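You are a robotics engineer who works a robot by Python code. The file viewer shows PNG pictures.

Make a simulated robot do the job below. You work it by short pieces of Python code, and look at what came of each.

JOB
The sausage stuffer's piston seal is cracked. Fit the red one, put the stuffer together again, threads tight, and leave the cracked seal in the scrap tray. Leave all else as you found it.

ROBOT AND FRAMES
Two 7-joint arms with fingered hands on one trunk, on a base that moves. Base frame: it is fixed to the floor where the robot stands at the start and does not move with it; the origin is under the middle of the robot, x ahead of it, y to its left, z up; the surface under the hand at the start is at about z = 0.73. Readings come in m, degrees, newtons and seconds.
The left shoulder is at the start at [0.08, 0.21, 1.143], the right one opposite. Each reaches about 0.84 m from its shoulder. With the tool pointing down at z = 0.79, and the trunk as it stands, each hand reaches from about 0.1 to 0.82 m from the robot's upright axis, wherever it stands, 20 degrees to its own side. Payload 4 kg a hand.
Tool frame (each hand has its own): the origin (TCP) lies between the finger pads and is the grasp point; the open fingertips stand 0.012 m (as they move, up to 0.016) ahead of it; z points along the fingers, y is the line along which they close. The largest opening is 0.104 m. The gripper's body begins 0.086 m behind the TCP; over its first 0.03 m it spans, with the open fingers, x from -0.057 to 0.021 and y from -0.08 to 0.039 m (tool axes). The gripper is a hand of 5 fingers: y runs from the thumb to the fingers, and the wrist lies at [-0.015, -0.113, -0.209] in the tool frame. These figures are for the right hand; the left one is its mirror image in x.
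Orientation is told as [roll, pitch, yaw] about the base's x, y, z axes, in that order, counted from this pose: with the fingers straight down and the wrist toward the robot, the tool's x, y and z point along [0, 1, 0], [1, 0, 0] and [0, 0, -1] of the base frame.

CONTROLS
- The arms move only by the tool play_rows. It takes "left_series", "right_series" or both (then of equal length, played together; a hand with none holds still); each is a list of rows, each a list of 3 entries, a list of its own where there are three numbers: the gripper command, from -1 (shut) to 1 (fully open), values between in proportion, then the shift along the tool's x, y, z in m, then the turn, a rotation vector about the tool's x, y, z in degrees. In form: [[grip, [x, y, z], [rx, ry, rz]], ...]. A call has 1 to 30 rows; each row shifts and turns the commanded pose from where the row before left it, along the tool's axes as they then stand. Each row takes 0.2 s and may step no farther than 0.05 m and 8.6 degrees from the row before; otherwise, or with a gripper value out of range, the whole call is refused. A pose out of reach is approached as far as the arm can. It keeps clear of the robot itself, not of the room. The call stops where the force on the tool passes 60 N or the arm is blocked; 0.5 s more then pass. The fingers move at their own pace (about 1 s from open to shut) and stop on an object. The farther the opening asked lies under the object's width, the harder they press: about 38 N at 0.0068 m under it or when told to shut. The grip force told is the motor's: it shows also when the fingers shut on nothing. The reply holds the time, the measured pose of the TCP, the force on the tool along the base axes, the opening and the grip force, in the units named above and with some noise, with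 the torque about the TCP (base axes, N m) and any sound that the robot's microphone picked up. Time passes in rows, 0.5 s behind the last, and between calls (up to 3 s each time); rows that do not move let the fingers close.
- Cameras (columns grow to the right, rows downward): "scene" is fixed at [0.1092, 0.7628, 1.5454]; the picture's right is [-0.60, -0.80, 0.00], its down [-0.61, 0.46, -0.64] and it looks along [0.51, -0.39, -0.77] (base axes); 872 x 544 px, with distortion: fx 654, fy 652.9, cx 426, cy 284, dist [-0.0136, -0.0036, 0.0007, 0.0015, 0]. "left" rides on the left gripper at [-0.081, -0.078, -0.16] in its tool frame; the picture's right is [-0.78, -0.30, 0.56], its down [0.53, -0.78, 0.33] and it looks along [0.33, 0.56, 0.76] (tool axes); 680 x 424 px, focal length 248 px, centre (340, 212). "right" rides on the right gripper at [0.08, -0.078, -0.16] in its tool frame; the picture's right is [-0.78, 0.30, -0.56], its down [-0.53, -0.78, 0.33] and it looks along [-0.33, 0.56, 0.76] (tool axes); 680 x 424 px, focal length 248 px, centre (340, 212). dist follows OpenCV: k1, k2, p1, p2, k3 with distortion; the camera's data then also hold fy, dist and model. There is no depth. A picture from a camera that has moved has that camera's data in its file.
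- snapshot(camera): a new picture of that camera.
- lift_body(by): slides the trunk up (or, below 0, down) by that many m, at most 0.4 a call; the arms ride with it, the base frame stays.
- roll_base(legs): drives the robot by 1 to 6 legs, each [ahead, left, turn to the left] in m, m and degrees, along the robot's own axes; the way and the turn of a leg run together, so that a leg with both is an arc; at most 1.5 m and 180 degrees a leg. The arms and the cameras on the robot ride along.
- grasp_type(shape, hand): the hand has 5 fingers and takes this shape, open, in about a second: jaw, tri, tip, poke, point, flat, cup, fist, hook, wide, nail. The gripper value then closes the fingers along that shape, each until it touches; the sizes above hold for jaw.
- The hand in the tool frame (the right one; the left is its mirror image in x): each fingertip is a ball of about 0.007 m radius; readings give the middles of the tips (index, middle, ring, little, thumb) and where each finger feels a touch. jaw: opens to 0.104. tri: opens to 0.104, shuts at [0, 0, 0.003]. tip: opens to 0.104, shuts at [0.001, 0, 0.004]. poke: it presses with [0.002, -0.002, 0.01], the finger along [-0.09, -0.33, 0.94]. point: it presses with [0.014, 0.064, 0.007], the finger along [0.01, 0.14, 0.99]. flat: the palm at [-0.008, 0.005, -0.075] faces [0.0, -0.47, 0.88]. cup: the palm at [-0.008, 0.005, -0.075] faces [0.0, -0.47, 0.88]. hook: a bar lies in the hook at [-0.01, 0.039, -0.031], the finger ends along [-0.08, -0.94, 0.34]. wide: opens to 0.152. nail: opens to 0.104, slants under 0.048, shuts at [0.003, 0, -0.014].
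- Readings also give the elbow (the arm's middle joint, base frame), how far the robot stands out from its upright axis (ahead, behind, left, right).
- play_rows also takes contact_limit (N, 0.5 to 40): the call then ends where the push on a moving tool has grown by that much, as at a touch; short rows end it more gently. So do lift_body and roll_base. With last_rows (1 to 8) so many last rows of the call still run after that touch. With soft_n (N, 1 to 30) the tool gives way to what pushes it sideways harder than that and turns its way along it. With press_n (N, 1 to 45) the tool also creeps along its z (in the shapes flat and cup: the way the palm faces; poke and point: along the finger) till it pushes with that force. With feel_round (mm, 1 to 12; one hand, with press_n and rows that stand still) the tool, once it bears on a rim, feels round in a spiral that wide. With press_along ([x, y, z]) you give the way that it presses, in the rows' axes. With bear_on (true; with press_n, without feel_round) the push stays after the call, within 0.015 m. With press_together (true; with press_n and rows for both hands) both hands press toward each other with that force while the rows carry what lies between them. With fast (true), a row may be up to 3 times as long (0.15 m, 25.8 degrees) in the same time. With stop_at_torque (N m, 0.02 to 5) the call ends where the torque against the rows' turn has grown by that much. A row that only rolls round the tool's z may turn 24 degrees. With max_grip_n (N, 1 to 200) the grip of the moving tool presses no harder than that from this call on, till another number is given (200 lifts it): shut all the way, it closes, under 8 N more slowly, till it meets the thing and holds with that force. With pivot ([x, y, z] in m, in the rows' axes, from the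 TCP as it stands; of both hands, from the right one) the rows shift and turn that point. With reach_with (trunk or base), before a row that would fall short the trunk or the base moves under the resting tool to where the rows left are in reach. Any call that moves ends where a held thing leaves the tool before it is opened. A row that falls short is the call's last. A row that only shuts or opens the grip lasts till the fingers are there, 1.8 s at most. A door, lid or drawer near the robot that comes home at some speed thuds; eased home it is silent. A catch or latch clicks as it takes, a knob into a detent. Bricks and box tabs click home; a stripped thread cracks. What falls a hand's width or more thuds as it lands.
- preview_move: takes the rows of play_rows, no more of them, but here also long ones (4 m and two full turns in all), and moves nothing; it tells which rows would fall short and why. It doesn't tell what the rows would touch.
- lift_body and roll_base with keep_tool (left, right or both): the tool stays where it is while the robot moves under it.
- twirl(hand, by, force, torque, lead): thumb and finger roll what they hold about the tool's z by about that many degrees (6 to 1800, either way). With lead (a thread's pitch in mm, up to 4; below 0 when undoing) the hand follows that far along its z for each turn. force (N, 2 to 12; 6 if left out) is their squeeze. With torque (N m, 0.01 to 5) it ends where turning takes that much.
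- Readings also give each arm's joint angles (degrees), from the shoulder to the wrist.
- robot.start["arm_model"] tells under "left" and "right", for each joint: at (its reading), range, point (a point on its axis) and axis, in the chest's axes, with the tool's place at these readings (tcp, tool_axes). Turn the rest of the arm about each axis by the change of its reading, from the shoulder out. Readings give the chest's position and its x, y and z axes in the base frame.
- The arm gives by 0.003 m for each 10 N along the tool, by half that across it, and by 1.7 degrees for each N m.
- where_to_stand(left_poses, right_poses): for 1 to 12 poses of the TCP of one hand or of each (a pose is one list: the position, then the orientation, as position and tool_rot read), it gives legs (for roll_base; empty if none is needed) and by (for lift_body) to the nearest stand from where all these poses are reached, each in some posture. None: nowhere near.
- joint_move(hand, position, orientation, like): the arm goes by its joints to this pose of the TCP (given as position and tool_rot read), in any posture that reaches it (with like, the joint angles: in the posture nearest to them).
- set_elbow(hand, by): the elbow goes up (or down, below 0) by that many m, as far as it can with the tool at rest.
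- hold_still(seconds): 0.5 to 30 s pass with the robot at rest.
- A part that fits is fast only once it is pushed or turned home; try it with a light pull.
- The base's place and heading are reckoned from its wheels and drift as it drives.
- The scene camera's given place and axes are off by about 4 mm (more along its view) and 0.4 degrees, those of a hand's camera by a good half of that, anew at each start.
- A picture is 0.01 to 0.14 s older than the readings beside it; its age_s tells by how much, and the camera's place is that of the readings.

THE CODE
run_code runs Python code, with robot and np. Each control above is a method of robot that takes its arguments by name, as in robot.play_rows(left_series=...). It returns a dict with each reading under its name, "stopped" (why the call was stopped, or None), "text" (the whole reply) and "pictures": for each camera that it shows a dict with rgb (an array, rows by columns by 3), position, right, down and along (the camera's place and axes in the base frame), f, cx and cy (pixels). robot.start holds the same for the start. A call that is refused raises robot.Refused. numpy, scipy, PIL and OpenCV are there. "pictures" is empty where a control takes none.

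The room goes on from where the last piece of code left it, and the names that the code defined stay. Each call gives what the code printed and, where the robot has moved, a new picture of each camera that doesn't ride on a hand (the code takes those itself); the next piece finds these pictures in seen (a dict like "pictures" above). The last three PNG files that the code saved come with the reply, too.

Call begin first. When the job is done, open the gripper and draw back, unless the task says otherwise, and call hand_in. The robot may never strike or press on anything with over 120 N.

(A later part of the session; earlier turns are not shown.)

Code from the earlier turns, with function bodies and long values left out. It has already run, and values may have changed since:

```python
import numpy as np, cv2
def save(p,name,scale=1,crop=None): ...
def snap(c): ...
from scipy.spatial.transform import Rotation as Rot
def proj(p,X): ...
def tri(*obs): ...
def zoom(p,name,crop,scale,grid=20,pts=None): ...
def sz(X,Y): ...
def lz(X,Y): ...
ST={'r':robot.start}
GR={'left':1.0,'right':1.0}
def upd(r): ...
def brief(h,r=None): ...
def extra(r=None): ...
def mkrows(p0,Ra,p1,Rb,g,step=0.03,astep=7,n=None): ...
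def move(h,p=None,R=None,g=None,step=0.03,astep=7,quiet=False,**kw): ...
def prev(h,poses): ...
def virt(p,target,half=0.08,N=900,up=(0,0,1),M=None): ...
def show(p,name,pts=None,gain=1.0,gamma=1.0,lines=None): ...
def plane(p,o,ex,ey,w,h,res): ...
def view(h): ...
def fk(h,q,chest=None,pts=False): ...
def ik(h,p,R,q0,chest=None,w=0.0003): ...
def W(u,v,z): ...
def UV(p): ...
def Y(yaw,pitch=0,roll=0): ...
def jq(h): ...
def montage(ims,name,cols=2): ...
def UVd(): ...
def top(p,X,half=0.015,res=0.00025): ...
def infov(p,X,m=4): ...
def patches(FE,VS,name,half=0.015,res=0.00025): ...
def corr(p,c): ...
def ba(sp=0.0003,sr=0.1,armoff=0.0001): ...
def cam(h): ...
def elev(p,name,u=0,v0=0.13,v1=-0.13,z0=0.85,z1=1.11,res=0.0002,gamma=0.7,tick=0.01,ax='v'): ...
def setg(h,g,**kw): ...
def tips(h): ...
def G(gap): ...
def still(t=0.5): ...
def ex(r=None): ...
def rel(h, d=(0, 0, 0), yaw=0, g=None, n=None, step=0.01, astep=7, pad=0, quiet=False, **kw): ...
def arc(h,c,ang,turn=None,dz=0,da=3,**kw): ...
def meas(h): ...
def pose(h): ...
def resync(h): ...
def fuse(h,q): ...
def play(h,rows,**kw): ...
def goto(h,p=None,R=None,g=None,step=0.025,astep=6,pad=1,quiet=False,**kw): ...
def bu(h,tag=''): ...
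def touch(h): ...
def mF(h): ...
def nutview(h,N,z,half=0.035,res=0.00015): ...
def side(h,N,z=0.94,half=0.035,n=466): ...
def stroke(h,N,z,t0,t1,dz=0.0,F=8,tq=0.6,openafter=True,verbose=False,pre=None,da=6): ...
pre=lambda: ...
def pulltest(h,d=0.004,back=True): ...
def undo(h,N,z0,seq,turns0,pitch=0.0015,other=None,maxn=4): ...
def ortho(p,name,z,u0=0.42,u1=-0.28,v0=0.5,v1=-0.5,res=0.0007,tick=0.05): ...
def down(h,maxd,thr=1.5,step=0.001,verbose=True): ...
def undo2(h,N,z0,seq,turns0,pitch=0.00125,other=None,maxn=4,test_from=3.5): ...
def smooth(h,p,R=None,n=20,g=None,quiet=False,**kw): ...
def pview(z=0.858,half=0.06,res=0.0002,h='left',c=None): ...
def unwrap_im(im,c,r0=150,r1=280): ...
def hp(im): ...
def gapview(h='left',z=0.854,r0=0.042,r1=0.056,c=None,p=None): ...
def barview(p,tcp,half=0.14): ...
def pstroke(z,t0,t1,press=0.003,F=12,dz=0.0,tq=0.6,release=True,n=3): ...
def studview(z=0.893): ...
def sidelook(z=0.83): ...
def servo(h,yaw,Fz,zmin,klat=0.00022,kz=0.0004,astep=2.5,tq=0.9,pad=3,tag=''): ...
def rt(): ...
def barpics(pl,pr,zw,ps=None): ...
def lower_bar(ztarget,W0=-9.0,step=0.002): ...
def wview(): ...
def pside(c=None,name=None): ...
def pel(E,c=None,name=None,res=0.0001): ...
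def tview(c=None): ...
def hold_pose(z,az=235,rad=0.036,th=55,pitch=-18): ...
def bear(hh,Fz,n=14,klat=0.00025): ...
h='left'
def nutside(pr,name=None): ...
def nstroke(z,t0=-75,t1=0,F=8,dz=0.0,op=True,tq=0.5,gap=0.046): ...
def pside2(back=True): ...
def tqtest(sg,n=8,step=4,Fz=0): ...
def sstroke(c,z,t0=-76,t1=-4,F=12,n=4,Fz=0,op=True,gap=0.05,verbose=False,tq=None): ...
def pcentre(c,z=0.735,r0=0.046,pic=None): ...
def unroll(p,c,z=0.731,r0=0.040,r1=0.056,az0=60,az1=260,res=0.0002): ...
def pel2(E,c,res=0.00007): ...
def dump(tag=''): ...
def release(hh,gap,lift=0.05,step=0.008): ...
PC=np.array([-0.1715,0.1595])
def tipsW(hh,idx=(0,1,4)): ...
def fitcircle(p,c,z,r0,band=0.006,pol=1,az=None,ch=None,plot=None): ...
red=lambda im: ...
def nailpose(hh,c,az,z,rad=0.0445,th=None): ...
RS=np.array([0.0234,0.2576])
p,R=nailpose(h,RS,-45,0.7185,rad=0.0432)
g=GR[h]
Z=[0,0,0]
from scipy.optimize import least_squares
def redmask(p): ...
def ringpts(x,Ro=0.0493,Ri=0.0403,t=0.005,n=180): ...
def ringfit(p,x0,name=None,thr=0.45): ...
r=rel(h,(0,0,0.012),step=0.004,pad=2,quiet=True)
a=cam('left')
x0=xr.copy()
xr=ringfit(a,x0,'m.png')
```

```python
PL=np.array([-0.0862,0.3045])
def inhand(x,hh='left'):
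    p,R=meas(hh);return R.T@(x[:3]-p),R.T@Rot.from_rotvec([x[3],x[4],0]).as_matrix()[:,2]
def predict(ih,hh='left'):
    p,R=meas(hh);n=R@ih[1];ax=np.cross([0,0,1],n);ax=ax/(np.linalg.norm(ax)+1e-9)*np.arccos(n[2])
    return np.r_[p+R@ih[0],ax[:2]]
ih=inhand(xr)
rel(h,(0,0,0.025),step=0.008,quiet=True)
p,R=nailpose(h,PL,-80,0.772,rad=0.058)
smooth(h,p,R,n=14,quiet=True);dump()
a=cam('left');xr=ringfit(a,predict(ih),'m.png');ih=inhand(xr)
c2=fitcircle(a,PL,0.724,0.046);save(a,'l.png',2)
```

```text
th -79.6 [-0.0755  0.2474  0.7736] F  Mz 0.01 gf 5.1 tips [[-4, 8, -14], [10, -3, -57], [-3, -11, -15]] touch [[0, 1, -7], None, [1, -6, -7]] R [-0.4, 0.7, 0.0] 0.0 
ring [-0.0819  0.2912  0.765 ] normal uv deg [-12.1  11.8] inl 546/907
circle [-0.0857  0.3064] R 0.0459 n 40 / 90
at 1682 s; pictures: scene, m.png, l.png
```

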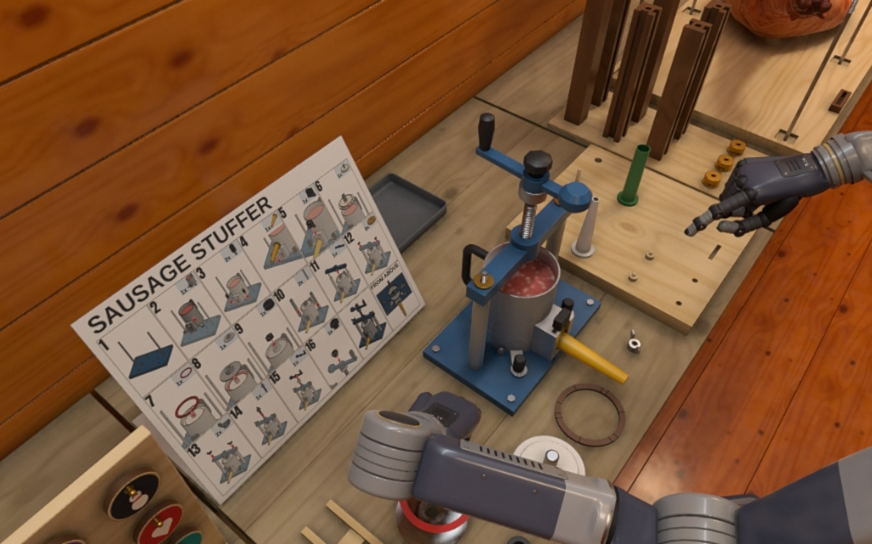

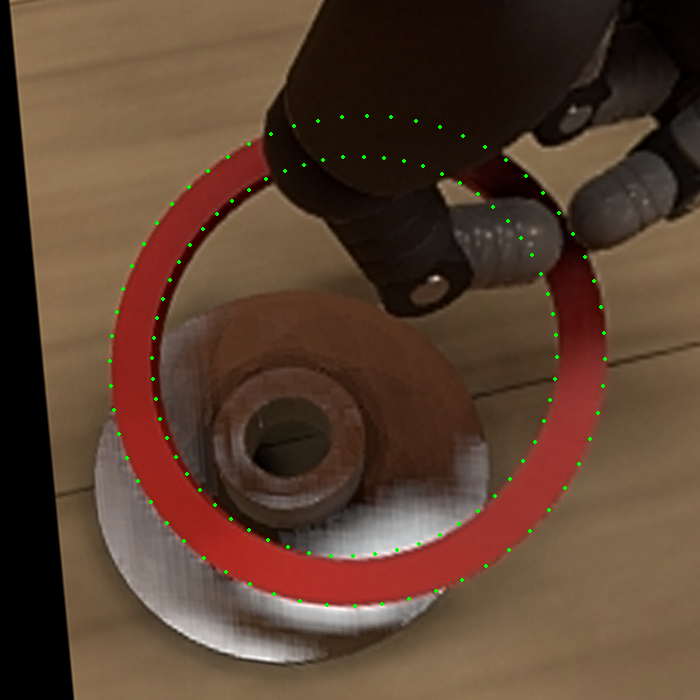

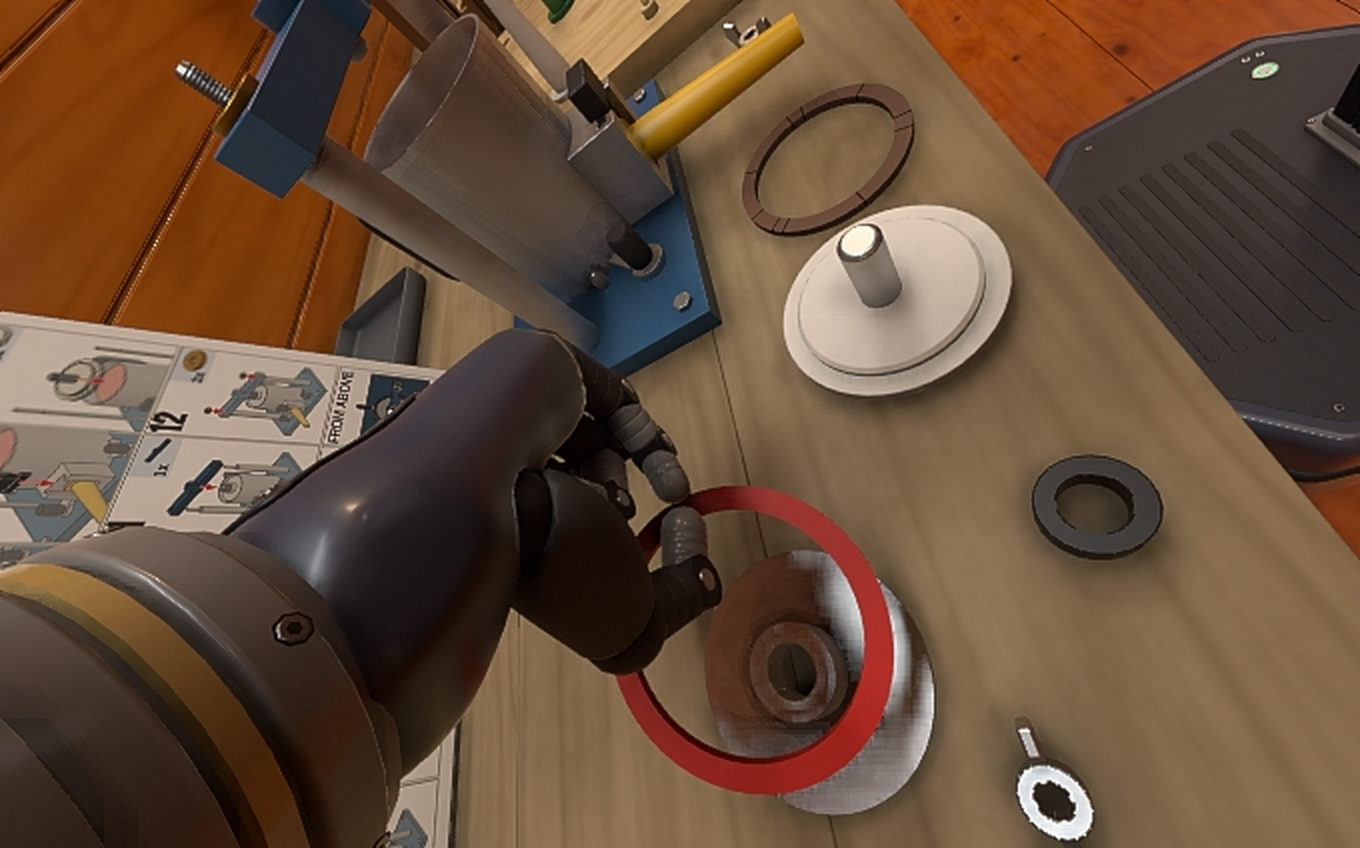

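```python
p0,R=pose(h);p=p0.copy();p[2]=0.722
goto(h,p,R,step=0.006,quiet=True,contact_limit=2.0);dump()
down(h,0.007,thr=0.8,verbose=False);dump()
setg(h,G(0.016));still(0.6);dump()
release(h,0.016,0.035,step=0.005);dump()
a=cam('left');x0=np.r_[W(-0.083,0.291,0.7265),0,0];xr=ringfit(a,x0,'m.png');c2=fitcircle(a,PL,0.724,0.046);save(a,'l.png',2)
```

```text
th -79.6 [-0.0731  0.2464  0.722 ] F  Mz 0.02 gf 4.6 tips [[-4, 7, -13], [10, -3, -57], [-3, -10, -15]] touch [[0, 2, -8], None, [-1, -5, -8]] R [0.4, 0.0, 0.3] 0.01 
 th -79.6 [-0.0743  0.2469  0.719 ] F [0.32 0.15 0.25] Mz 0.0 gf 5.0 tips [[-4, 7, -13], [10, -3, -57], [-2, -11, -15]] touch [[0, 3, -8], None, [-2, -6, -9]] R [0.5, 0.1, 0.2] 0.0 
 th -79.6 [-0.0743  0.2469  0.7191] F [ 0.25 -0.43 -0.08] Mz -0.04 gf 0.1 tips [[-3, 16, -13], [9, -4, -46], [-3, -16, -16]] touch [None, None, [-3, -46, -18]] R [0.0, -0.3, -0.4] 0.0 
 th -79.6 [-0.0745  0.246   0.7548] F  Mz 0.02 gf 0.1 tips [[-3, 16, -13], [9, -4, -46], [-3, -16, -15]] touch [None, None, None] R [-0.4, -0.9, -0.2] 0.01 
ring [-0.0809  0.2937  0.726 ] normal uv deg [0.1 0.2] inl 569/817
circle [-0.0877  0.3078] R 0.0461 n 31 / 90
at 1692 s; pictures: scene, m.png, l.png
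```

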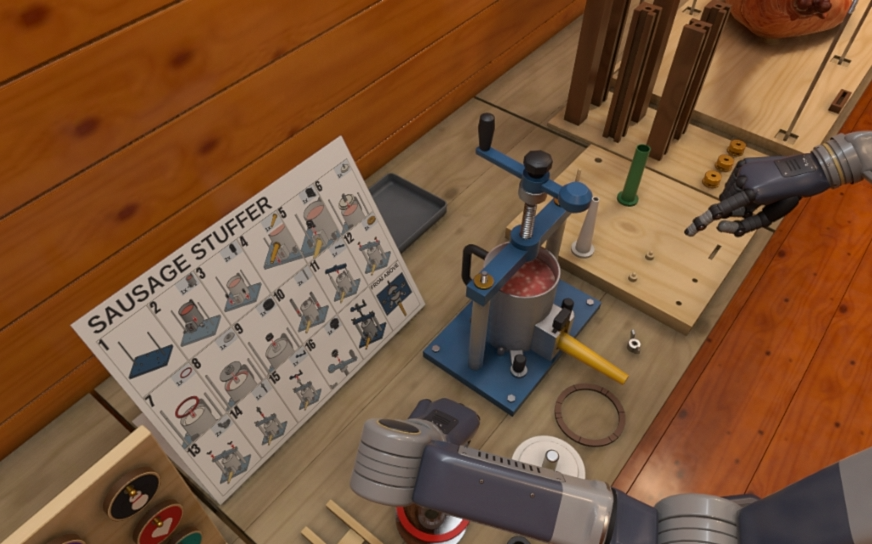

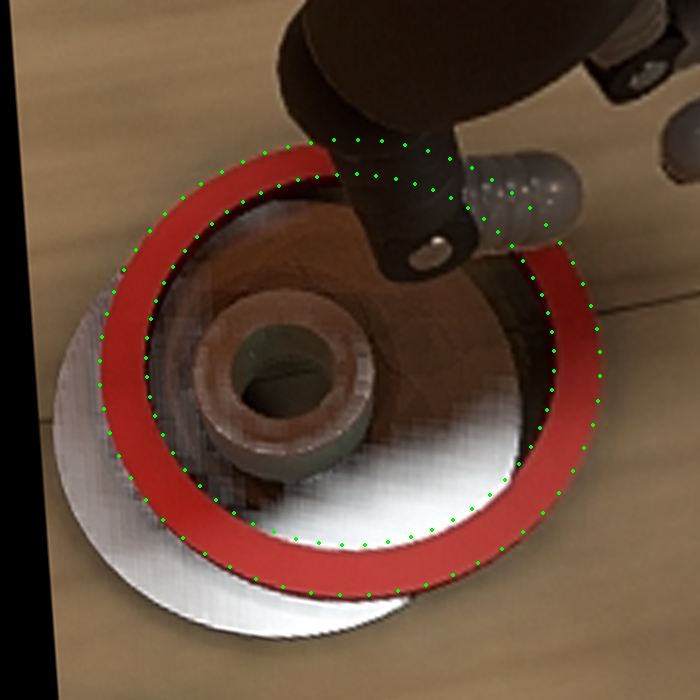

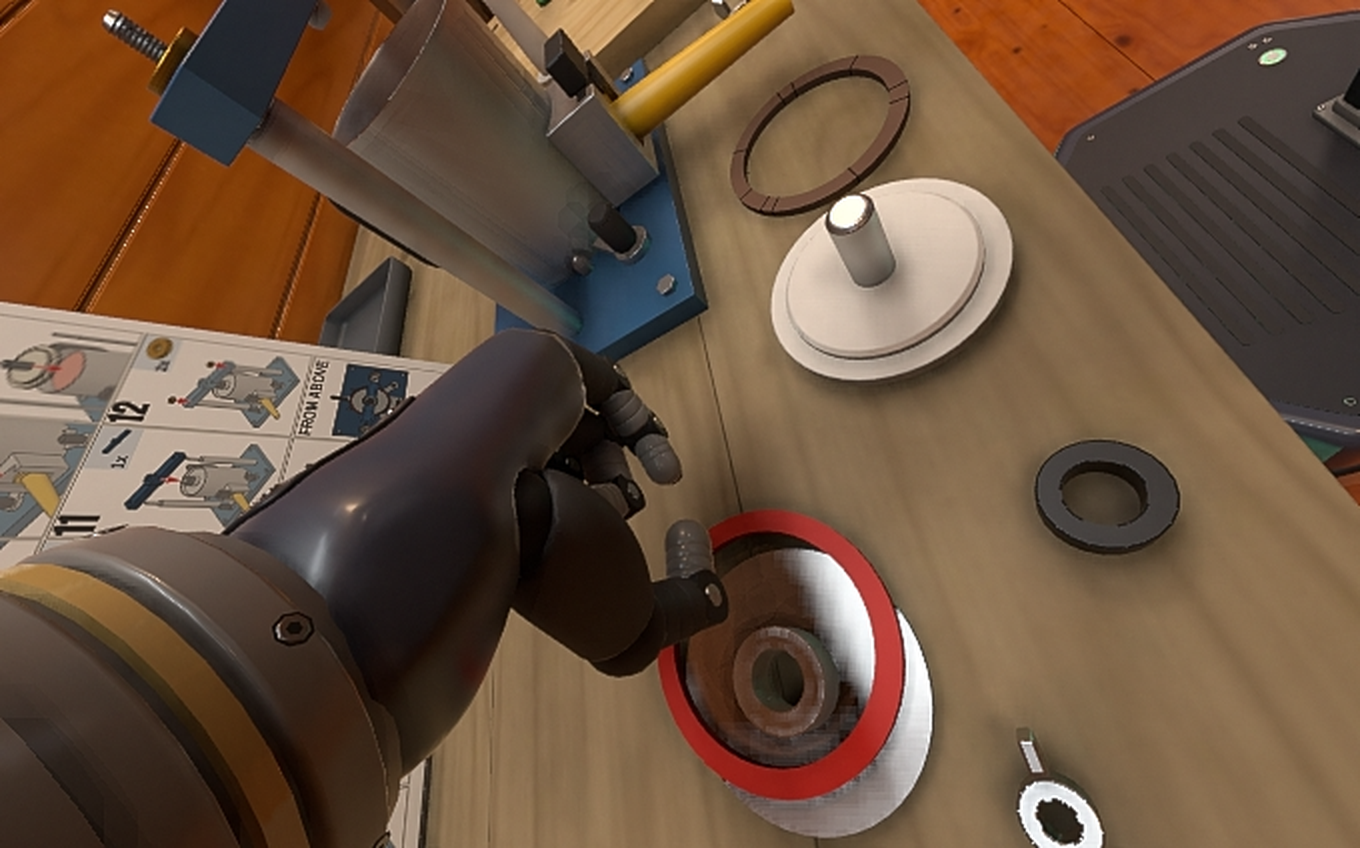

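```python
rel(h,(0,0,0.045),quiet=True)
upd(robot.grasp_type(shape='tri',hand='left'));GR[h]=1;resync(h)
RS=np.array([-0.081,0.2925])
goto(h,W(*RS,0.79),Y(20,-0.8),g=1,astep=8,quiet=True)
goto(h,W(*RS,0.745),Y(20,-0.8),g=1,quiet=True,contact_limit=2.5)
a=cam('left');xr=ringfit(a,np.r_[W(*RS,0.726),0,0],'m.png');c1=fitcircle(a,RS,0.7285,0.0493,ch=red,band=0.004);print([UV(t) for t in tipsW(h)]);jq(h)
```

```text
ring [-0.0795  0.2934  0.7237] normal uv deg [-2.  -0.5] inl 422/533
circle [-0.081   0.2921] R 0.0501 n 54 / 90
[array([-0.0232,  0.3034,  0.7422]), array([-0.0287,  0.3204,  0.7416]), array([-0.1377,  0.2717,  0.7422])]
  q [14.8, 6.5, 3.8, 93.3, -0.9, -61.7, 1.1] elbow [-0.4731  0.1717  0.8828]
at 1701 s; pictures: scene, m.png
```

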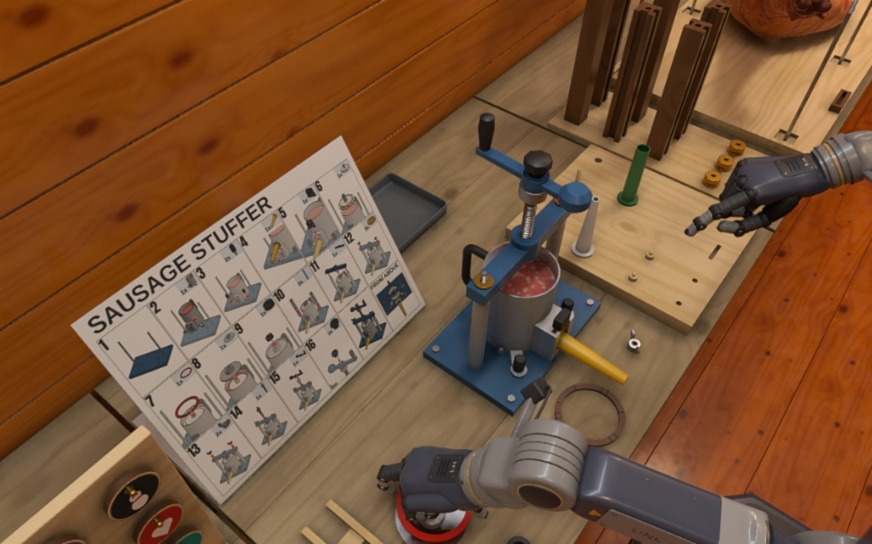

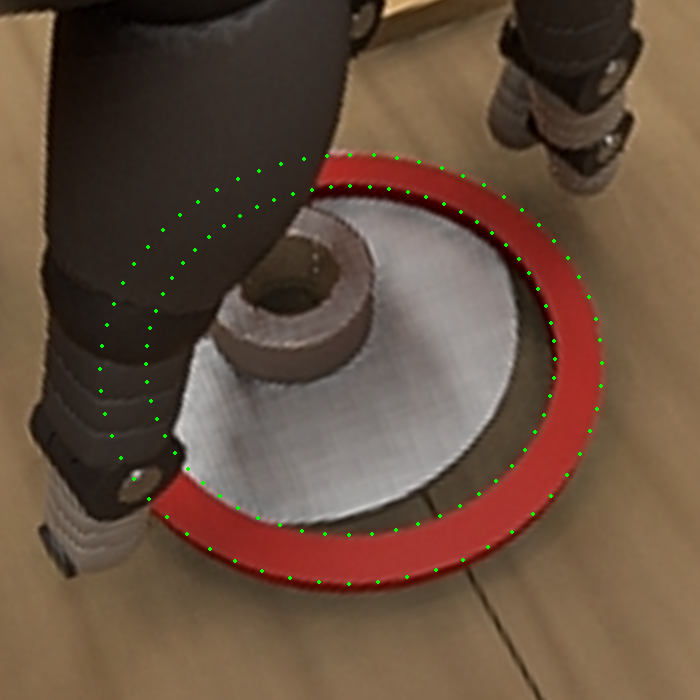

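```python
RS=np.array([-0.0805,0.2922])
goto(h,W(*RS,0.734),Y(20,-0.8),g=1,quiet=True,contact_limit=2.5)
down(h,0.008,thr=1.8,verbose=False);dump();print([UV(t) for t in tipsW(h)])
setg(h,-1,max_grip_n=5);still(0.6);dump();print([UV(t) for t in tipsW(h)])
for i in range(3):
    rel(h,(0,0,0.003),n=2,pad=2,quiet=True);dump()
    if mF(h)[2]<-3 or ST['r']['stopped']:break
a=cam('left');xr=ringfit(a,np.r_[W(*RS,0.734),0,0],'m.png')
```

```text
th 19.8 [-0.0791  0.2914  0.7293] F [ 0.15 -0.11  2.94] Mz -0.01 gf 0.1 tips [[-9, 58, 3], [10, 60, 4], [0, -60, 1]] touch [None, [9, 61, 12], [0, -60, 8]] R [-0.5, -0.3, -0.1] 0.0 
[array([-0.0209,  0.3024,  0.7271]), array([-0.0263,  0.3206,  0.7269]), array([-0.1354,  0.271 ,  0.7266])]
 th 19.8 [-0.0795  0.2912  0.7307] F [-0.12 -0.4   3.91] Mz 0.02 gf 4.6 tips [[-8, 54, 5], [8, 54, 4], [0, -55, 4]] touch [[-6, 48, 2], [7, 51, 6], [0, -51, 4]] R [-0.1, -0.1, 0.2] 0.02 
[array([-0.0258,  0.3023,  0.7269]), array([-0.0319,  0.3173,  0.7283]), array([-0.1311,  0.2721,  0.7261])]
 th 19.8 [-0.0798  0.2905  0.7304] F [-0.09  0.04  0.36] Mz -0.05 gf 4.6 tips [[-8, 54, 5], [9, 53, 4], [0, -55, 4]] touch [[-7, 47, 2], [8, 48, 4], [0, -50, 1]] R [-0.3, -0.3, 0.3] -0.01 
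 th 19.8 [-0.0808  0.2922  0.7344] F [-0.38 -0.17  0.4 ] Mz 0.01 gf 4.6 tips [[-7, 53, 5], [9, 53, 4], [-1, -55, 3]] touch [[-8, 47, 3], [8, 48, 4], [0, -48, 0]] R [0.2, -0.2, 0.2] -0.02 
 th 19.8 [-0.0785  0.2905  0.7378] F [ 0.04  0.   -0.38] Mz -0.01 gf 5.4 tips [[-7, 53, 5], [9, 53, 4], [0, -55, 4]] touch [[-7, 46, 3], [8, 48, 4], [0, -49, 1]] R [0.3, 0.4, 0.2] 0.0 
ring [-0.08    0.2936  0.731 ] normal uv deg [ 0.1 -3.1] inl 402/517
at 1714 s; pictures: scene, m.png
```

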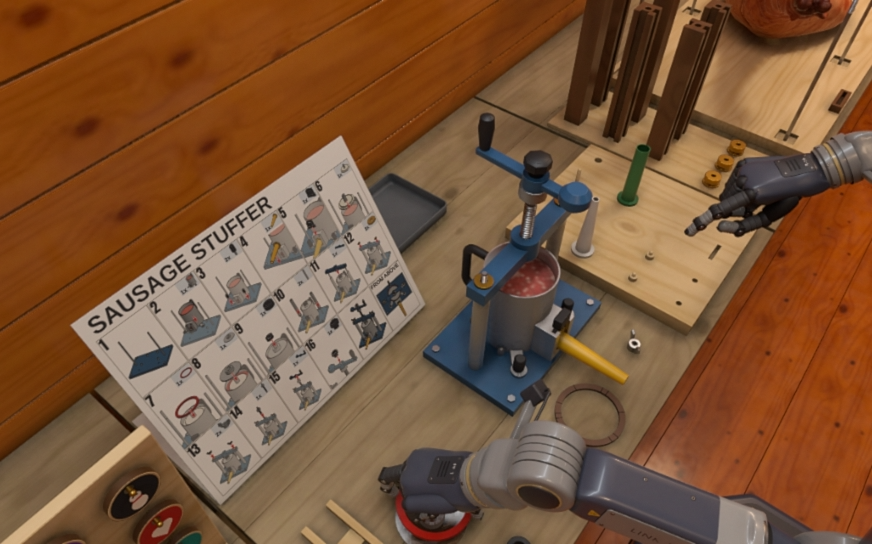

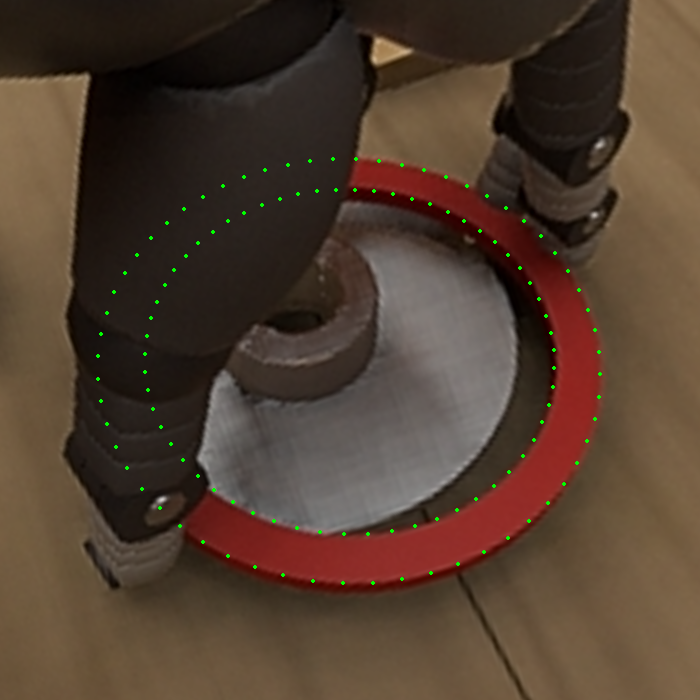

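```python
ih=inhand(xr)
rel(h,(0,0,0.052),step=0.01,quiet=True)
smooth(h,W(-0.170,0.161,0.79),Y(0,-0.8),n=12,quiet=True)
a1=cam('left')
goto(h,W(-0.170,0.161,0.745),None,step=0.008,quiet=True);dump()
a=cam('left');xr=ringfit(a,predict(ih),'m.png');print(inhand(xr))
bright=lambda im:im[...,2]
cp=fitcircle(a1,(-0.170,0.162),0.726,0.0495,ch=bright,band=0.005,az=np.arange(-170,30,3))
cs=fitcircle(a,(-0.170,0.162),0.7295,0.009,ch=bright,band=0.004,pol=-1,az=np.arange(150,330,4))
montage([pcentre(cp,0.726,0.0495,pic=a1),pcentre(cp,0.7295,0.009,pic=a),pcentre(UV(xr[:3])[:2],xr[2]+0.0025,0.0493,pic=a)],'n.png',3)
```

```text
th 0.2 [-0.1699  0.161   0.7454] F  Mz 0.0 gf 4.8 tips [[-7, 53, 5], [9, 53, 4], [0, -55, 4]] touch [[-7, 47, 3], [8, 48, 4], [1, -49, 1]] R [0.1, -0.1, 0.0] -0.01 
ring [-0.1668  0.1639  0.7333] normal uv deg [-4.  -3.2] inl 378/519
(array([0.0028, 0.0031, 0.0121]), array([-0.0547, -0.0626, -0.9965]))
circle [-0.1676  0.1626] R 0.0495 n 60 / 67
circle [-0.1683  0.1637] R 0.0090 n 45 / 45
at 1720 s; pictures: scene, m.png, n.png
```

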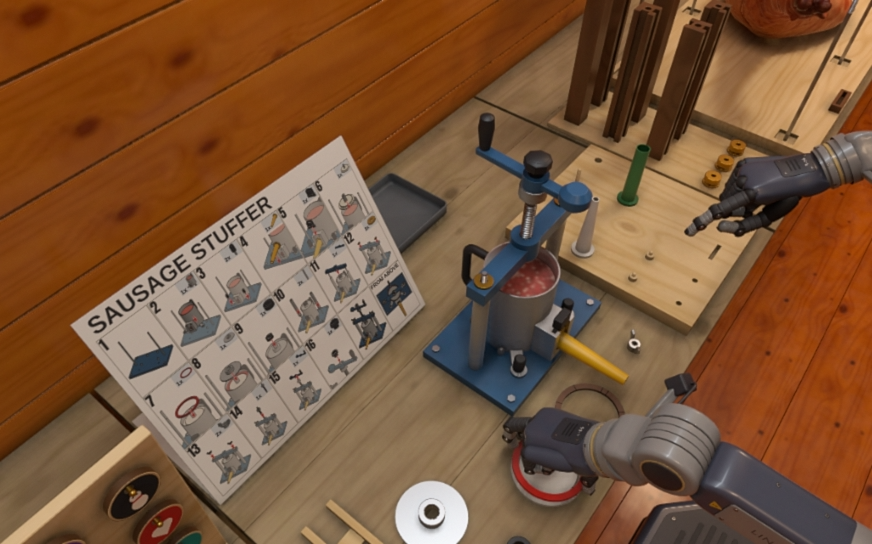

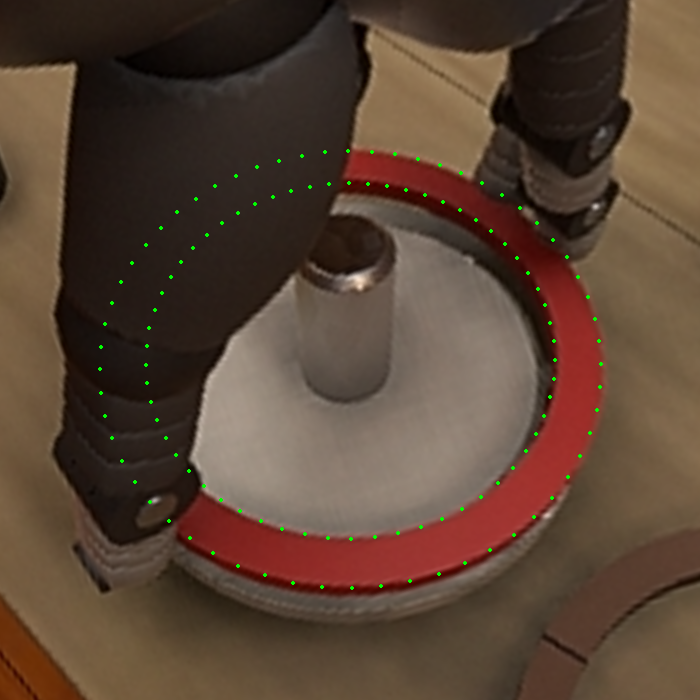

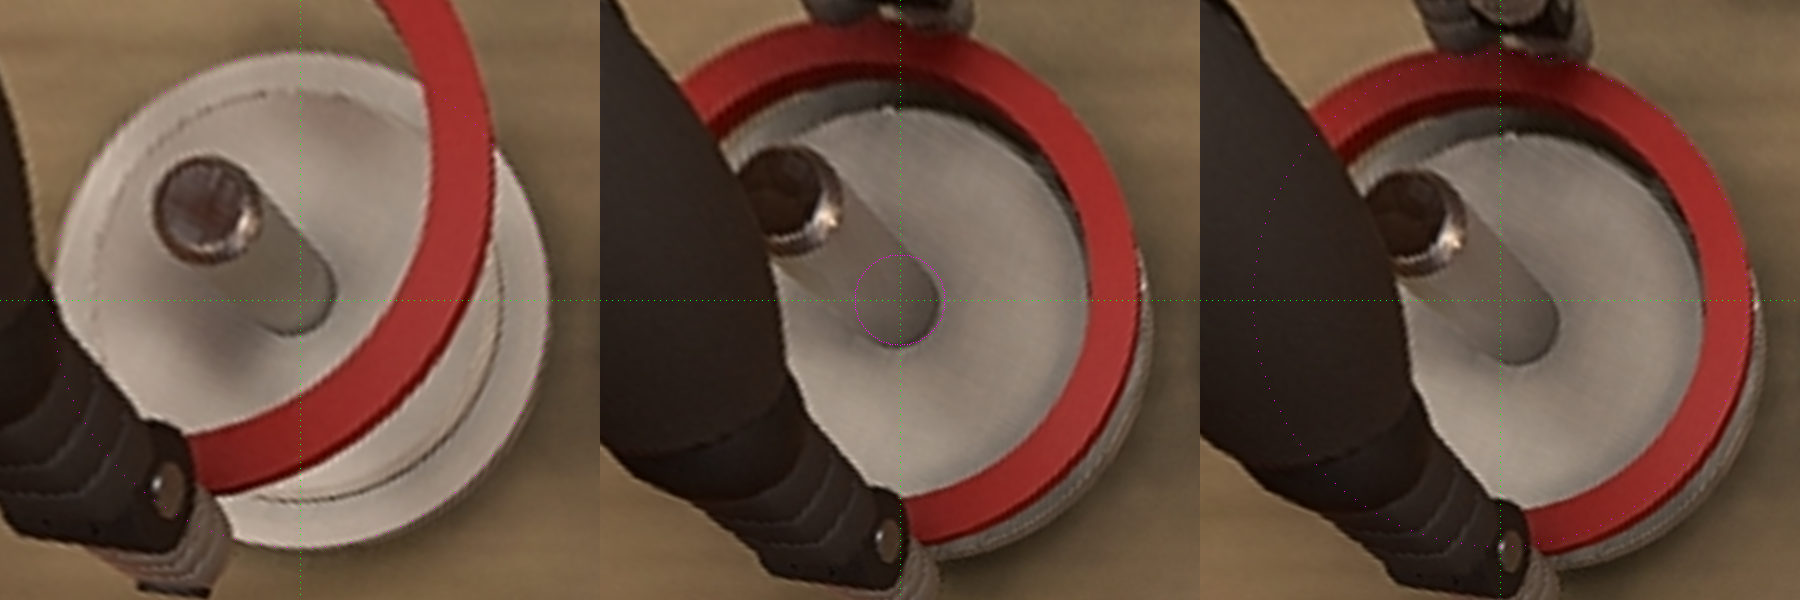

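```python
goto(h,W(-0.1678,0.1625,0.740),None,step=0.004,quiet=True)
down(h,0.011,thr=1.2);dump()
a=cam('left');q=cam('right')
montage([virt(a,W(-0.168,0.163,0.73),half=0.07,N=800)['rgb'],virt(q,W(-0.168,0.163,0.73),half=0.07,N=800)['rgb']],'m.png',2)
```

```text
z 0.7393 [-0.16 -0.29  0.1 ]
   z 0.7382 [-0.6  -0.65  0.62]
   z 0.7372 [-0.2  -0.44  0.39]
   z 0.7361 [-0.37 -0.77  1.37]
 th 0.2 [-0.1681  0.1631  0.7357] F [-0.25 -0.37  1.31] Mz -0.02 gf 4.7 tips [[-8, 53, 5], [9, 53, 4], [0, -55, 4]] touch [[-8, 48, 1], [8, 48, 4], [1, -49, 0]] R [0.4, 0.1, 0.3] 0.0
at 1725 s; pictures: scene, m.png
```

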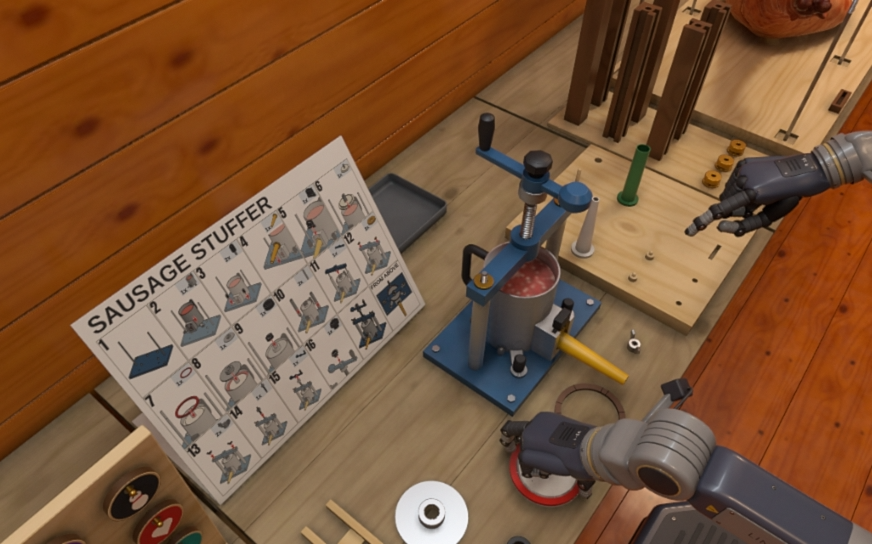

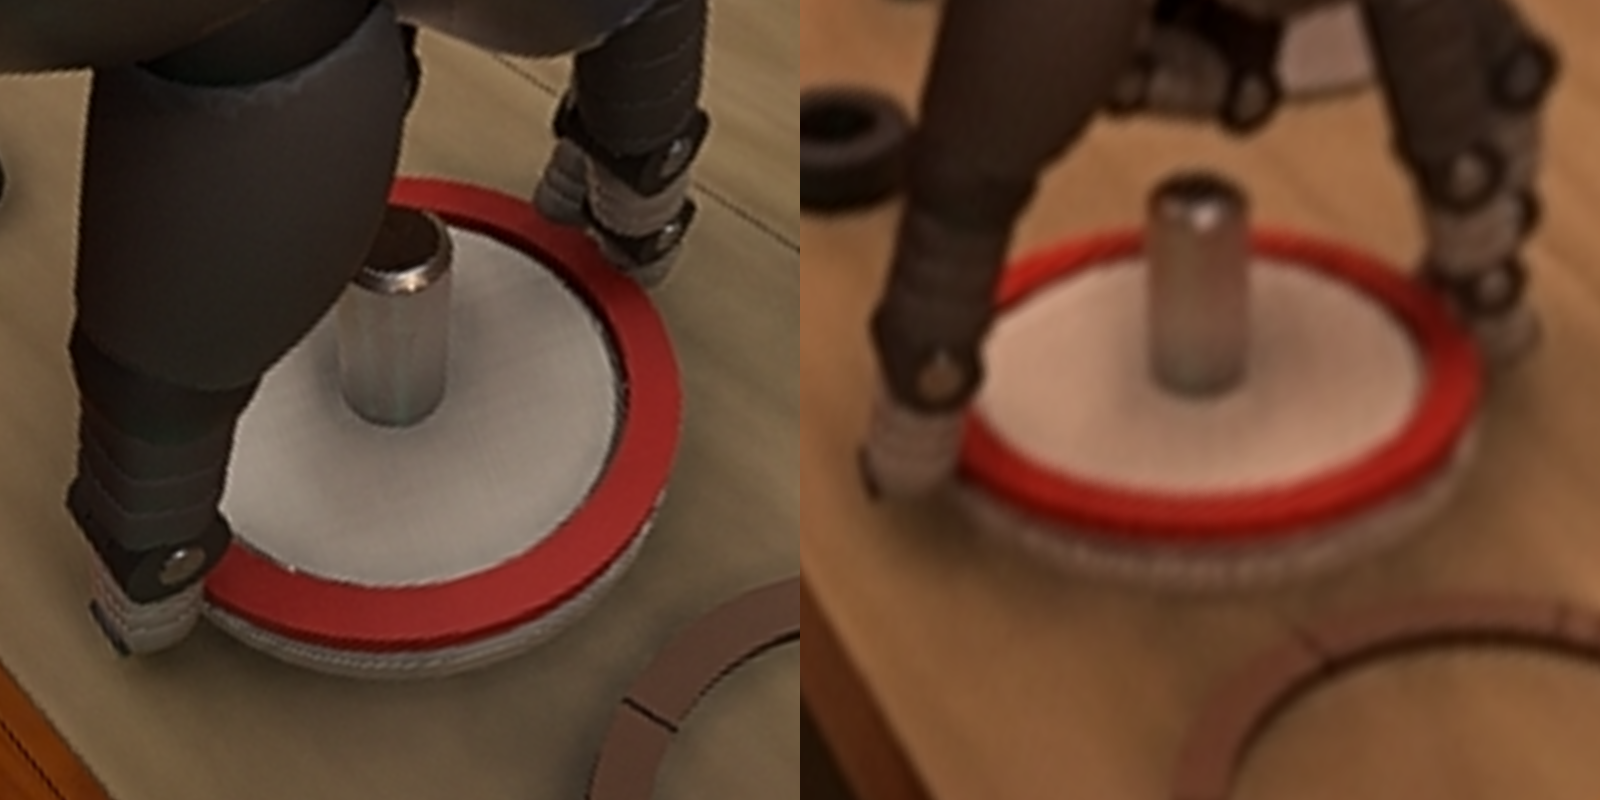

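```python
rel(h,(-0.0005,-0.0012,0),n=1,pad=3,quiet=True);dump()
for i in range(7):
    f=mF(h);rel(h,(0.0006*f[0] if abs(f[0])>0.4 else 0,0.0006*f[1] if abs(f[1])>0.4 else 0,-0.001),n=1,pad=4,quiet=True);print(UV(pose(h)[0]),mF(h))
    if mF(h)[2]>2.0:break
dump()
release(h,0.104,0.05,step=0.005)
goto(h,W(PC[0]+0.035,PC[1]+0.095,0.84),Y(-10,-30),g=G(0.05),quiet=True,astep=8)
goto(h,W(PC[0]+0.04,PC[1]+0.075,0.79),Y(-10,-55),quiet=True,contact_limit=5)
E4=cam('left')
goto(h,W(PC[0]+0.035,PC[1]+0.095,0.84),Y(-10,-30),quiet=True,astep=8)
show(virt(E4,W(-0.168,0.163,0.73),half=0.065,N=1400,M=900),'e.png',gamma=0.75)
```

```text
th 0.2 [-0.1669  0.1628  0.7355] F [-0.22 -0.11 -0.08] Mz 0.01 gf 5.0 tips [[-8, 53, 5], [9, 53, 4], [0, -55, 4]] touch [[-7, 48, 2], [8, 48, 4], [1, -49, 1]] R [0.1, -0.3, 1.1] -0.03 
[-0.1684  0.1615  0.7351] [-0.17 -0.25  0.05]
[-0.1684  0.1614  0.734 ] [0.26 0.18 0.83]
[-0.1684  0.1614  0.7329] [ 0.45 -0.27  2.58]
 th 0.2 [-0.1681  0.1616  0.7335] F [ 0.45 -0.27  2.58] Mz 0.0 gf 4.6 tips [[-8, 54, 5], [8, 53, 4], [-2, -55, 2]] touch [[-8, 47, 1], [7, 49, 3], [0, -49, 2]] R [-0.6, -0.1, -1.7] 0.0
at 1744 s; pictures: scene, e.png
```

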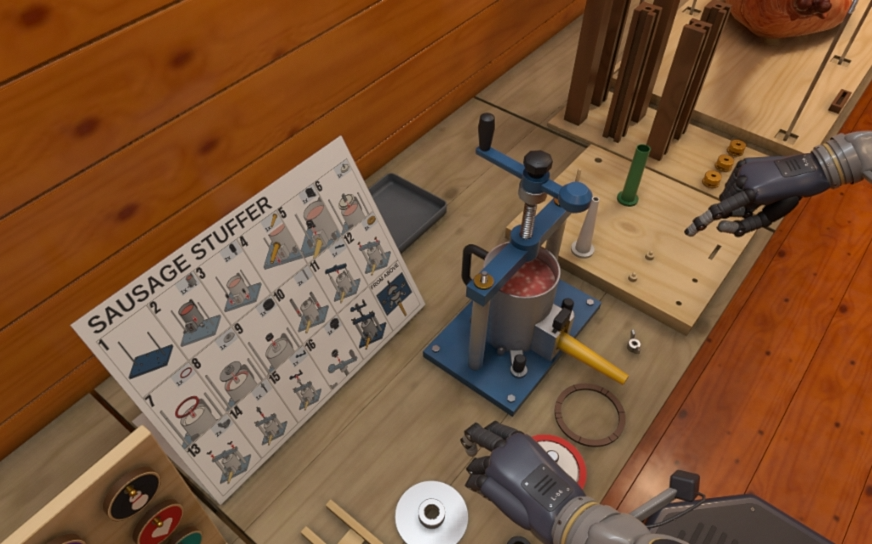

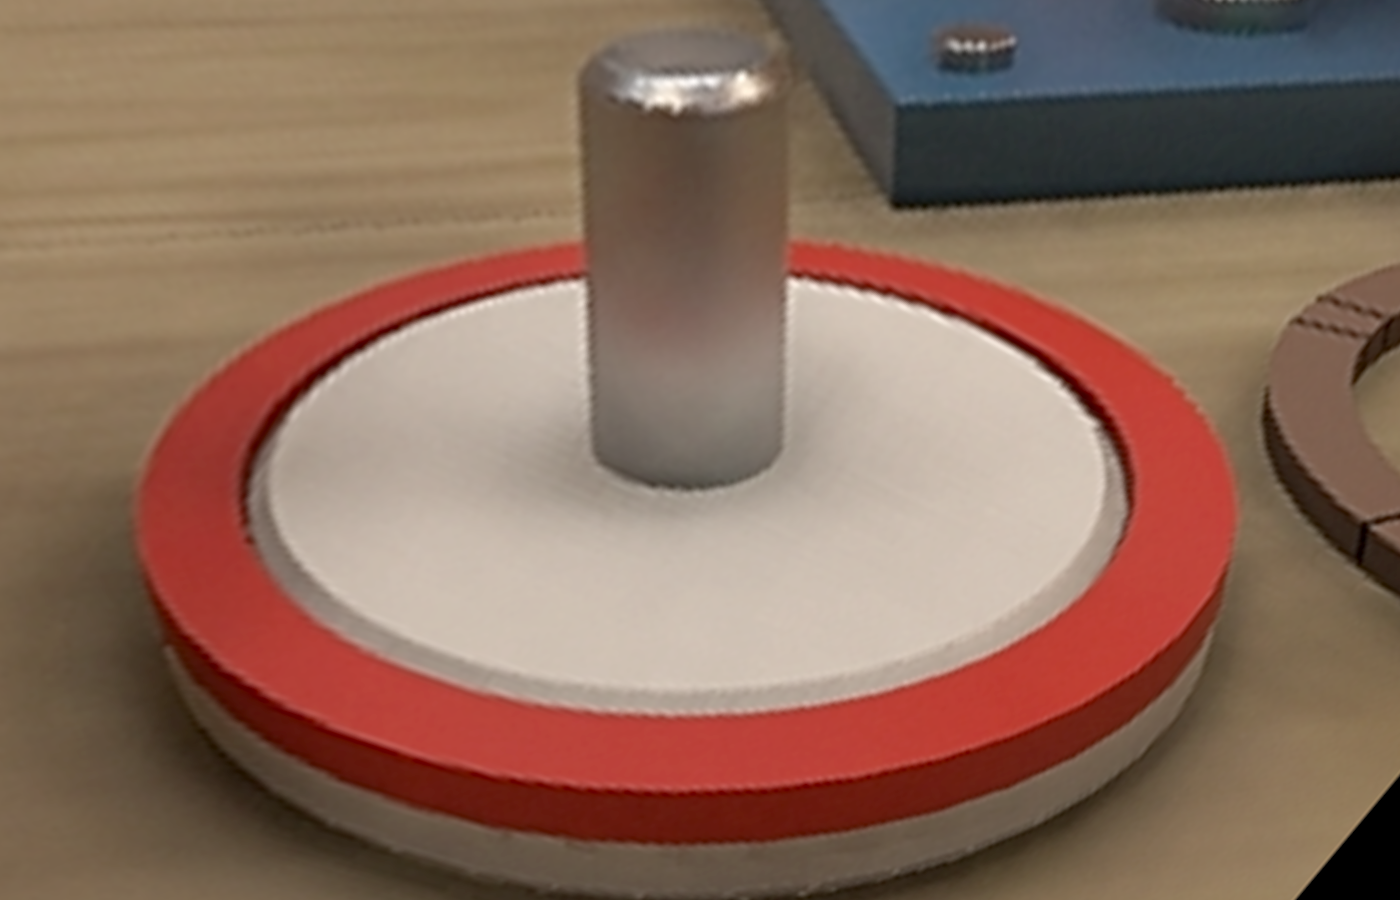

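```python
PC=np.array([-0.168,0.162]);PL=np.array([-0.088,0.306])
goto(h,W(*PL,0.79),Y(-30),g=G(0.054),quiet=True)
goto(h,W(*PL,0.76),Y(-30),quiet=True)
a=cam('left');c2=fitcircle(a,PL,0.724,0.046,ch=bright,band=0.005);im1=pcentre(c2,0.724,0.046,pic=a)
if np.linalg.norm(c2-PL)<0.005: PL=c2+np.array([0.001,-0.0018])
goto(h,W(*PL,0.7372),Y(-30),quiet=True,contact_limit=2.5)
setg(h,-1,max_grip_n=13);still(1.0);dump()
rel(h,(0,0,0.01),step=0.004,pad=2,quiet=True);dump()
rel(h,(0,0,0.06),step=0.015,quiet=True)
smooth(h,W(*PC,0.805),Y(-30),n=10,quiet=True)
goto(h,W(*PC,0.7905),None,step=0.006,quiet=True);dump()
a=cam('left');q=cam('right')
montage([im1,virt(a,W(*PC,0.775),half=0.06,N=600)['rgb'],virt(q,W(*PC,0.76),half=0.06,N=600)['rgb']],'m.png',3)
```

```text
circle [-0.087   0.3074] R 0.0461 n 49 / 90
 th -30.0 [-0.0861  0.3053  0.7379] F [-0.28  0.05  0.17] Mz 0.02 gf 13.3 tips [[-9, 17, 3], [9, 19, 4], [-2, -21, 2]] touch [[-6, 13, 3], [7, 14, 4], [2, -16, 3]] R [-0.6, -0.1, 0.3] -0.01 
 th -29.9 [-0.0854  0.3046  0.748 ] F [-0.06  0.06 -0.82] Mz 0.02 gf 13.0 tips [[-8, 17, 3], [9, 19, 4], [0, -22, 3]] touch [[-6, 13, 2], [9, 15, 4], [1, -16, 3]] R [0.4, -0.5, -0.1] 0.0 
 th -30.0 [-0.1687  0.1615  0.7904] F  Mz 0.01 gf 12.7 tips [[-8, 17, 3], [9, 19, 4], [0, -22, 3]] touch [[-6, 14, 2], [8, 14, 4], [0, -16, 3]] R [0.3, -0.3, -0.6] -0.01
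at 1757 s; pictures: scene, m.png
```

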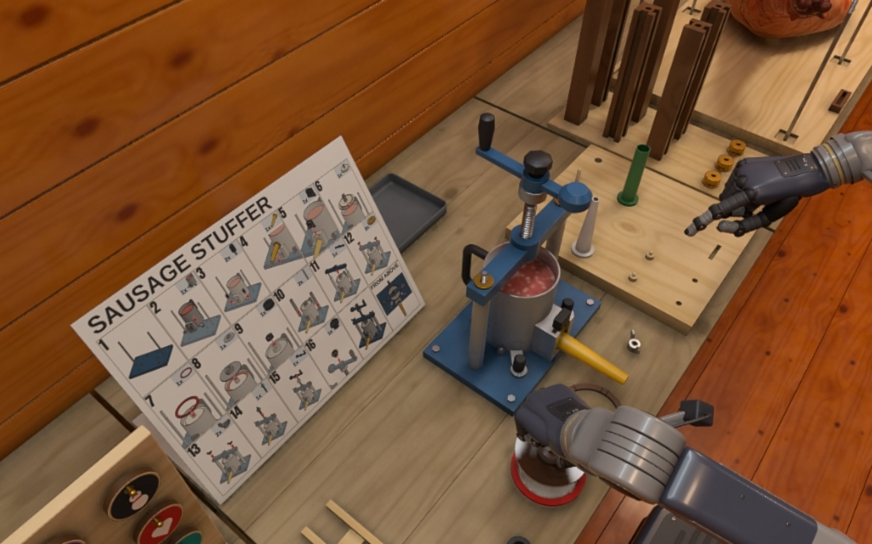

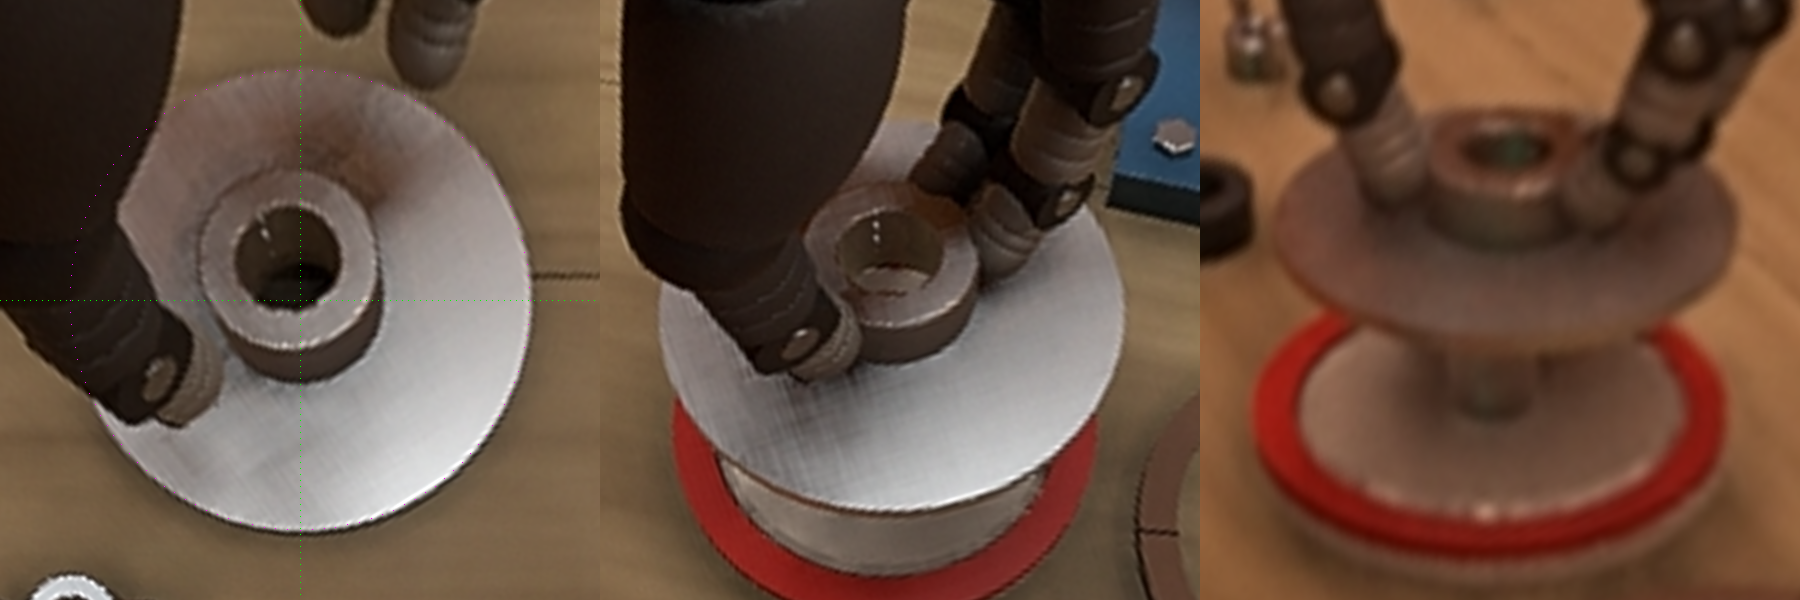

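```python
zp=meas(h)[0][2]-0.0132
cA=fitcircle(a,PC,zp,0.046,ch=bright,band=0.005,az=np.r_[np.arange(-150,-20,3),np.arange(160,210,3)])
cB=fitcircle(a,PC,0.731,0.0493,ch=red,band=0.004,az=np.arange(130,290,3))
print('left: plate-piston',cA-cB)
im1=pcentre(cA,zp,0.046,pic=a);im2=pcentre(cB,0.731,0.0493,pic=a)
montage([im1,im2,elev(q,None,u=PC[1],v0=PC[0]+0.06,v1=PC[0]-0.06,z0=0.70,z1=0.82,res=0.0002,ax='u')],'m.png',3)
print(UV(np.array(q['position'])))
```

```text
circle [-0.1676  0.1641] R 0.0461 n 44 / 61
circle [-0.1717  0.1647] R 0.0491 n 52 / 54
left: plate-piston [ 0.0041 -0.0006]
[-0.346  -0.2202  1.0243]
at 1757 s; pictures: m.png
```

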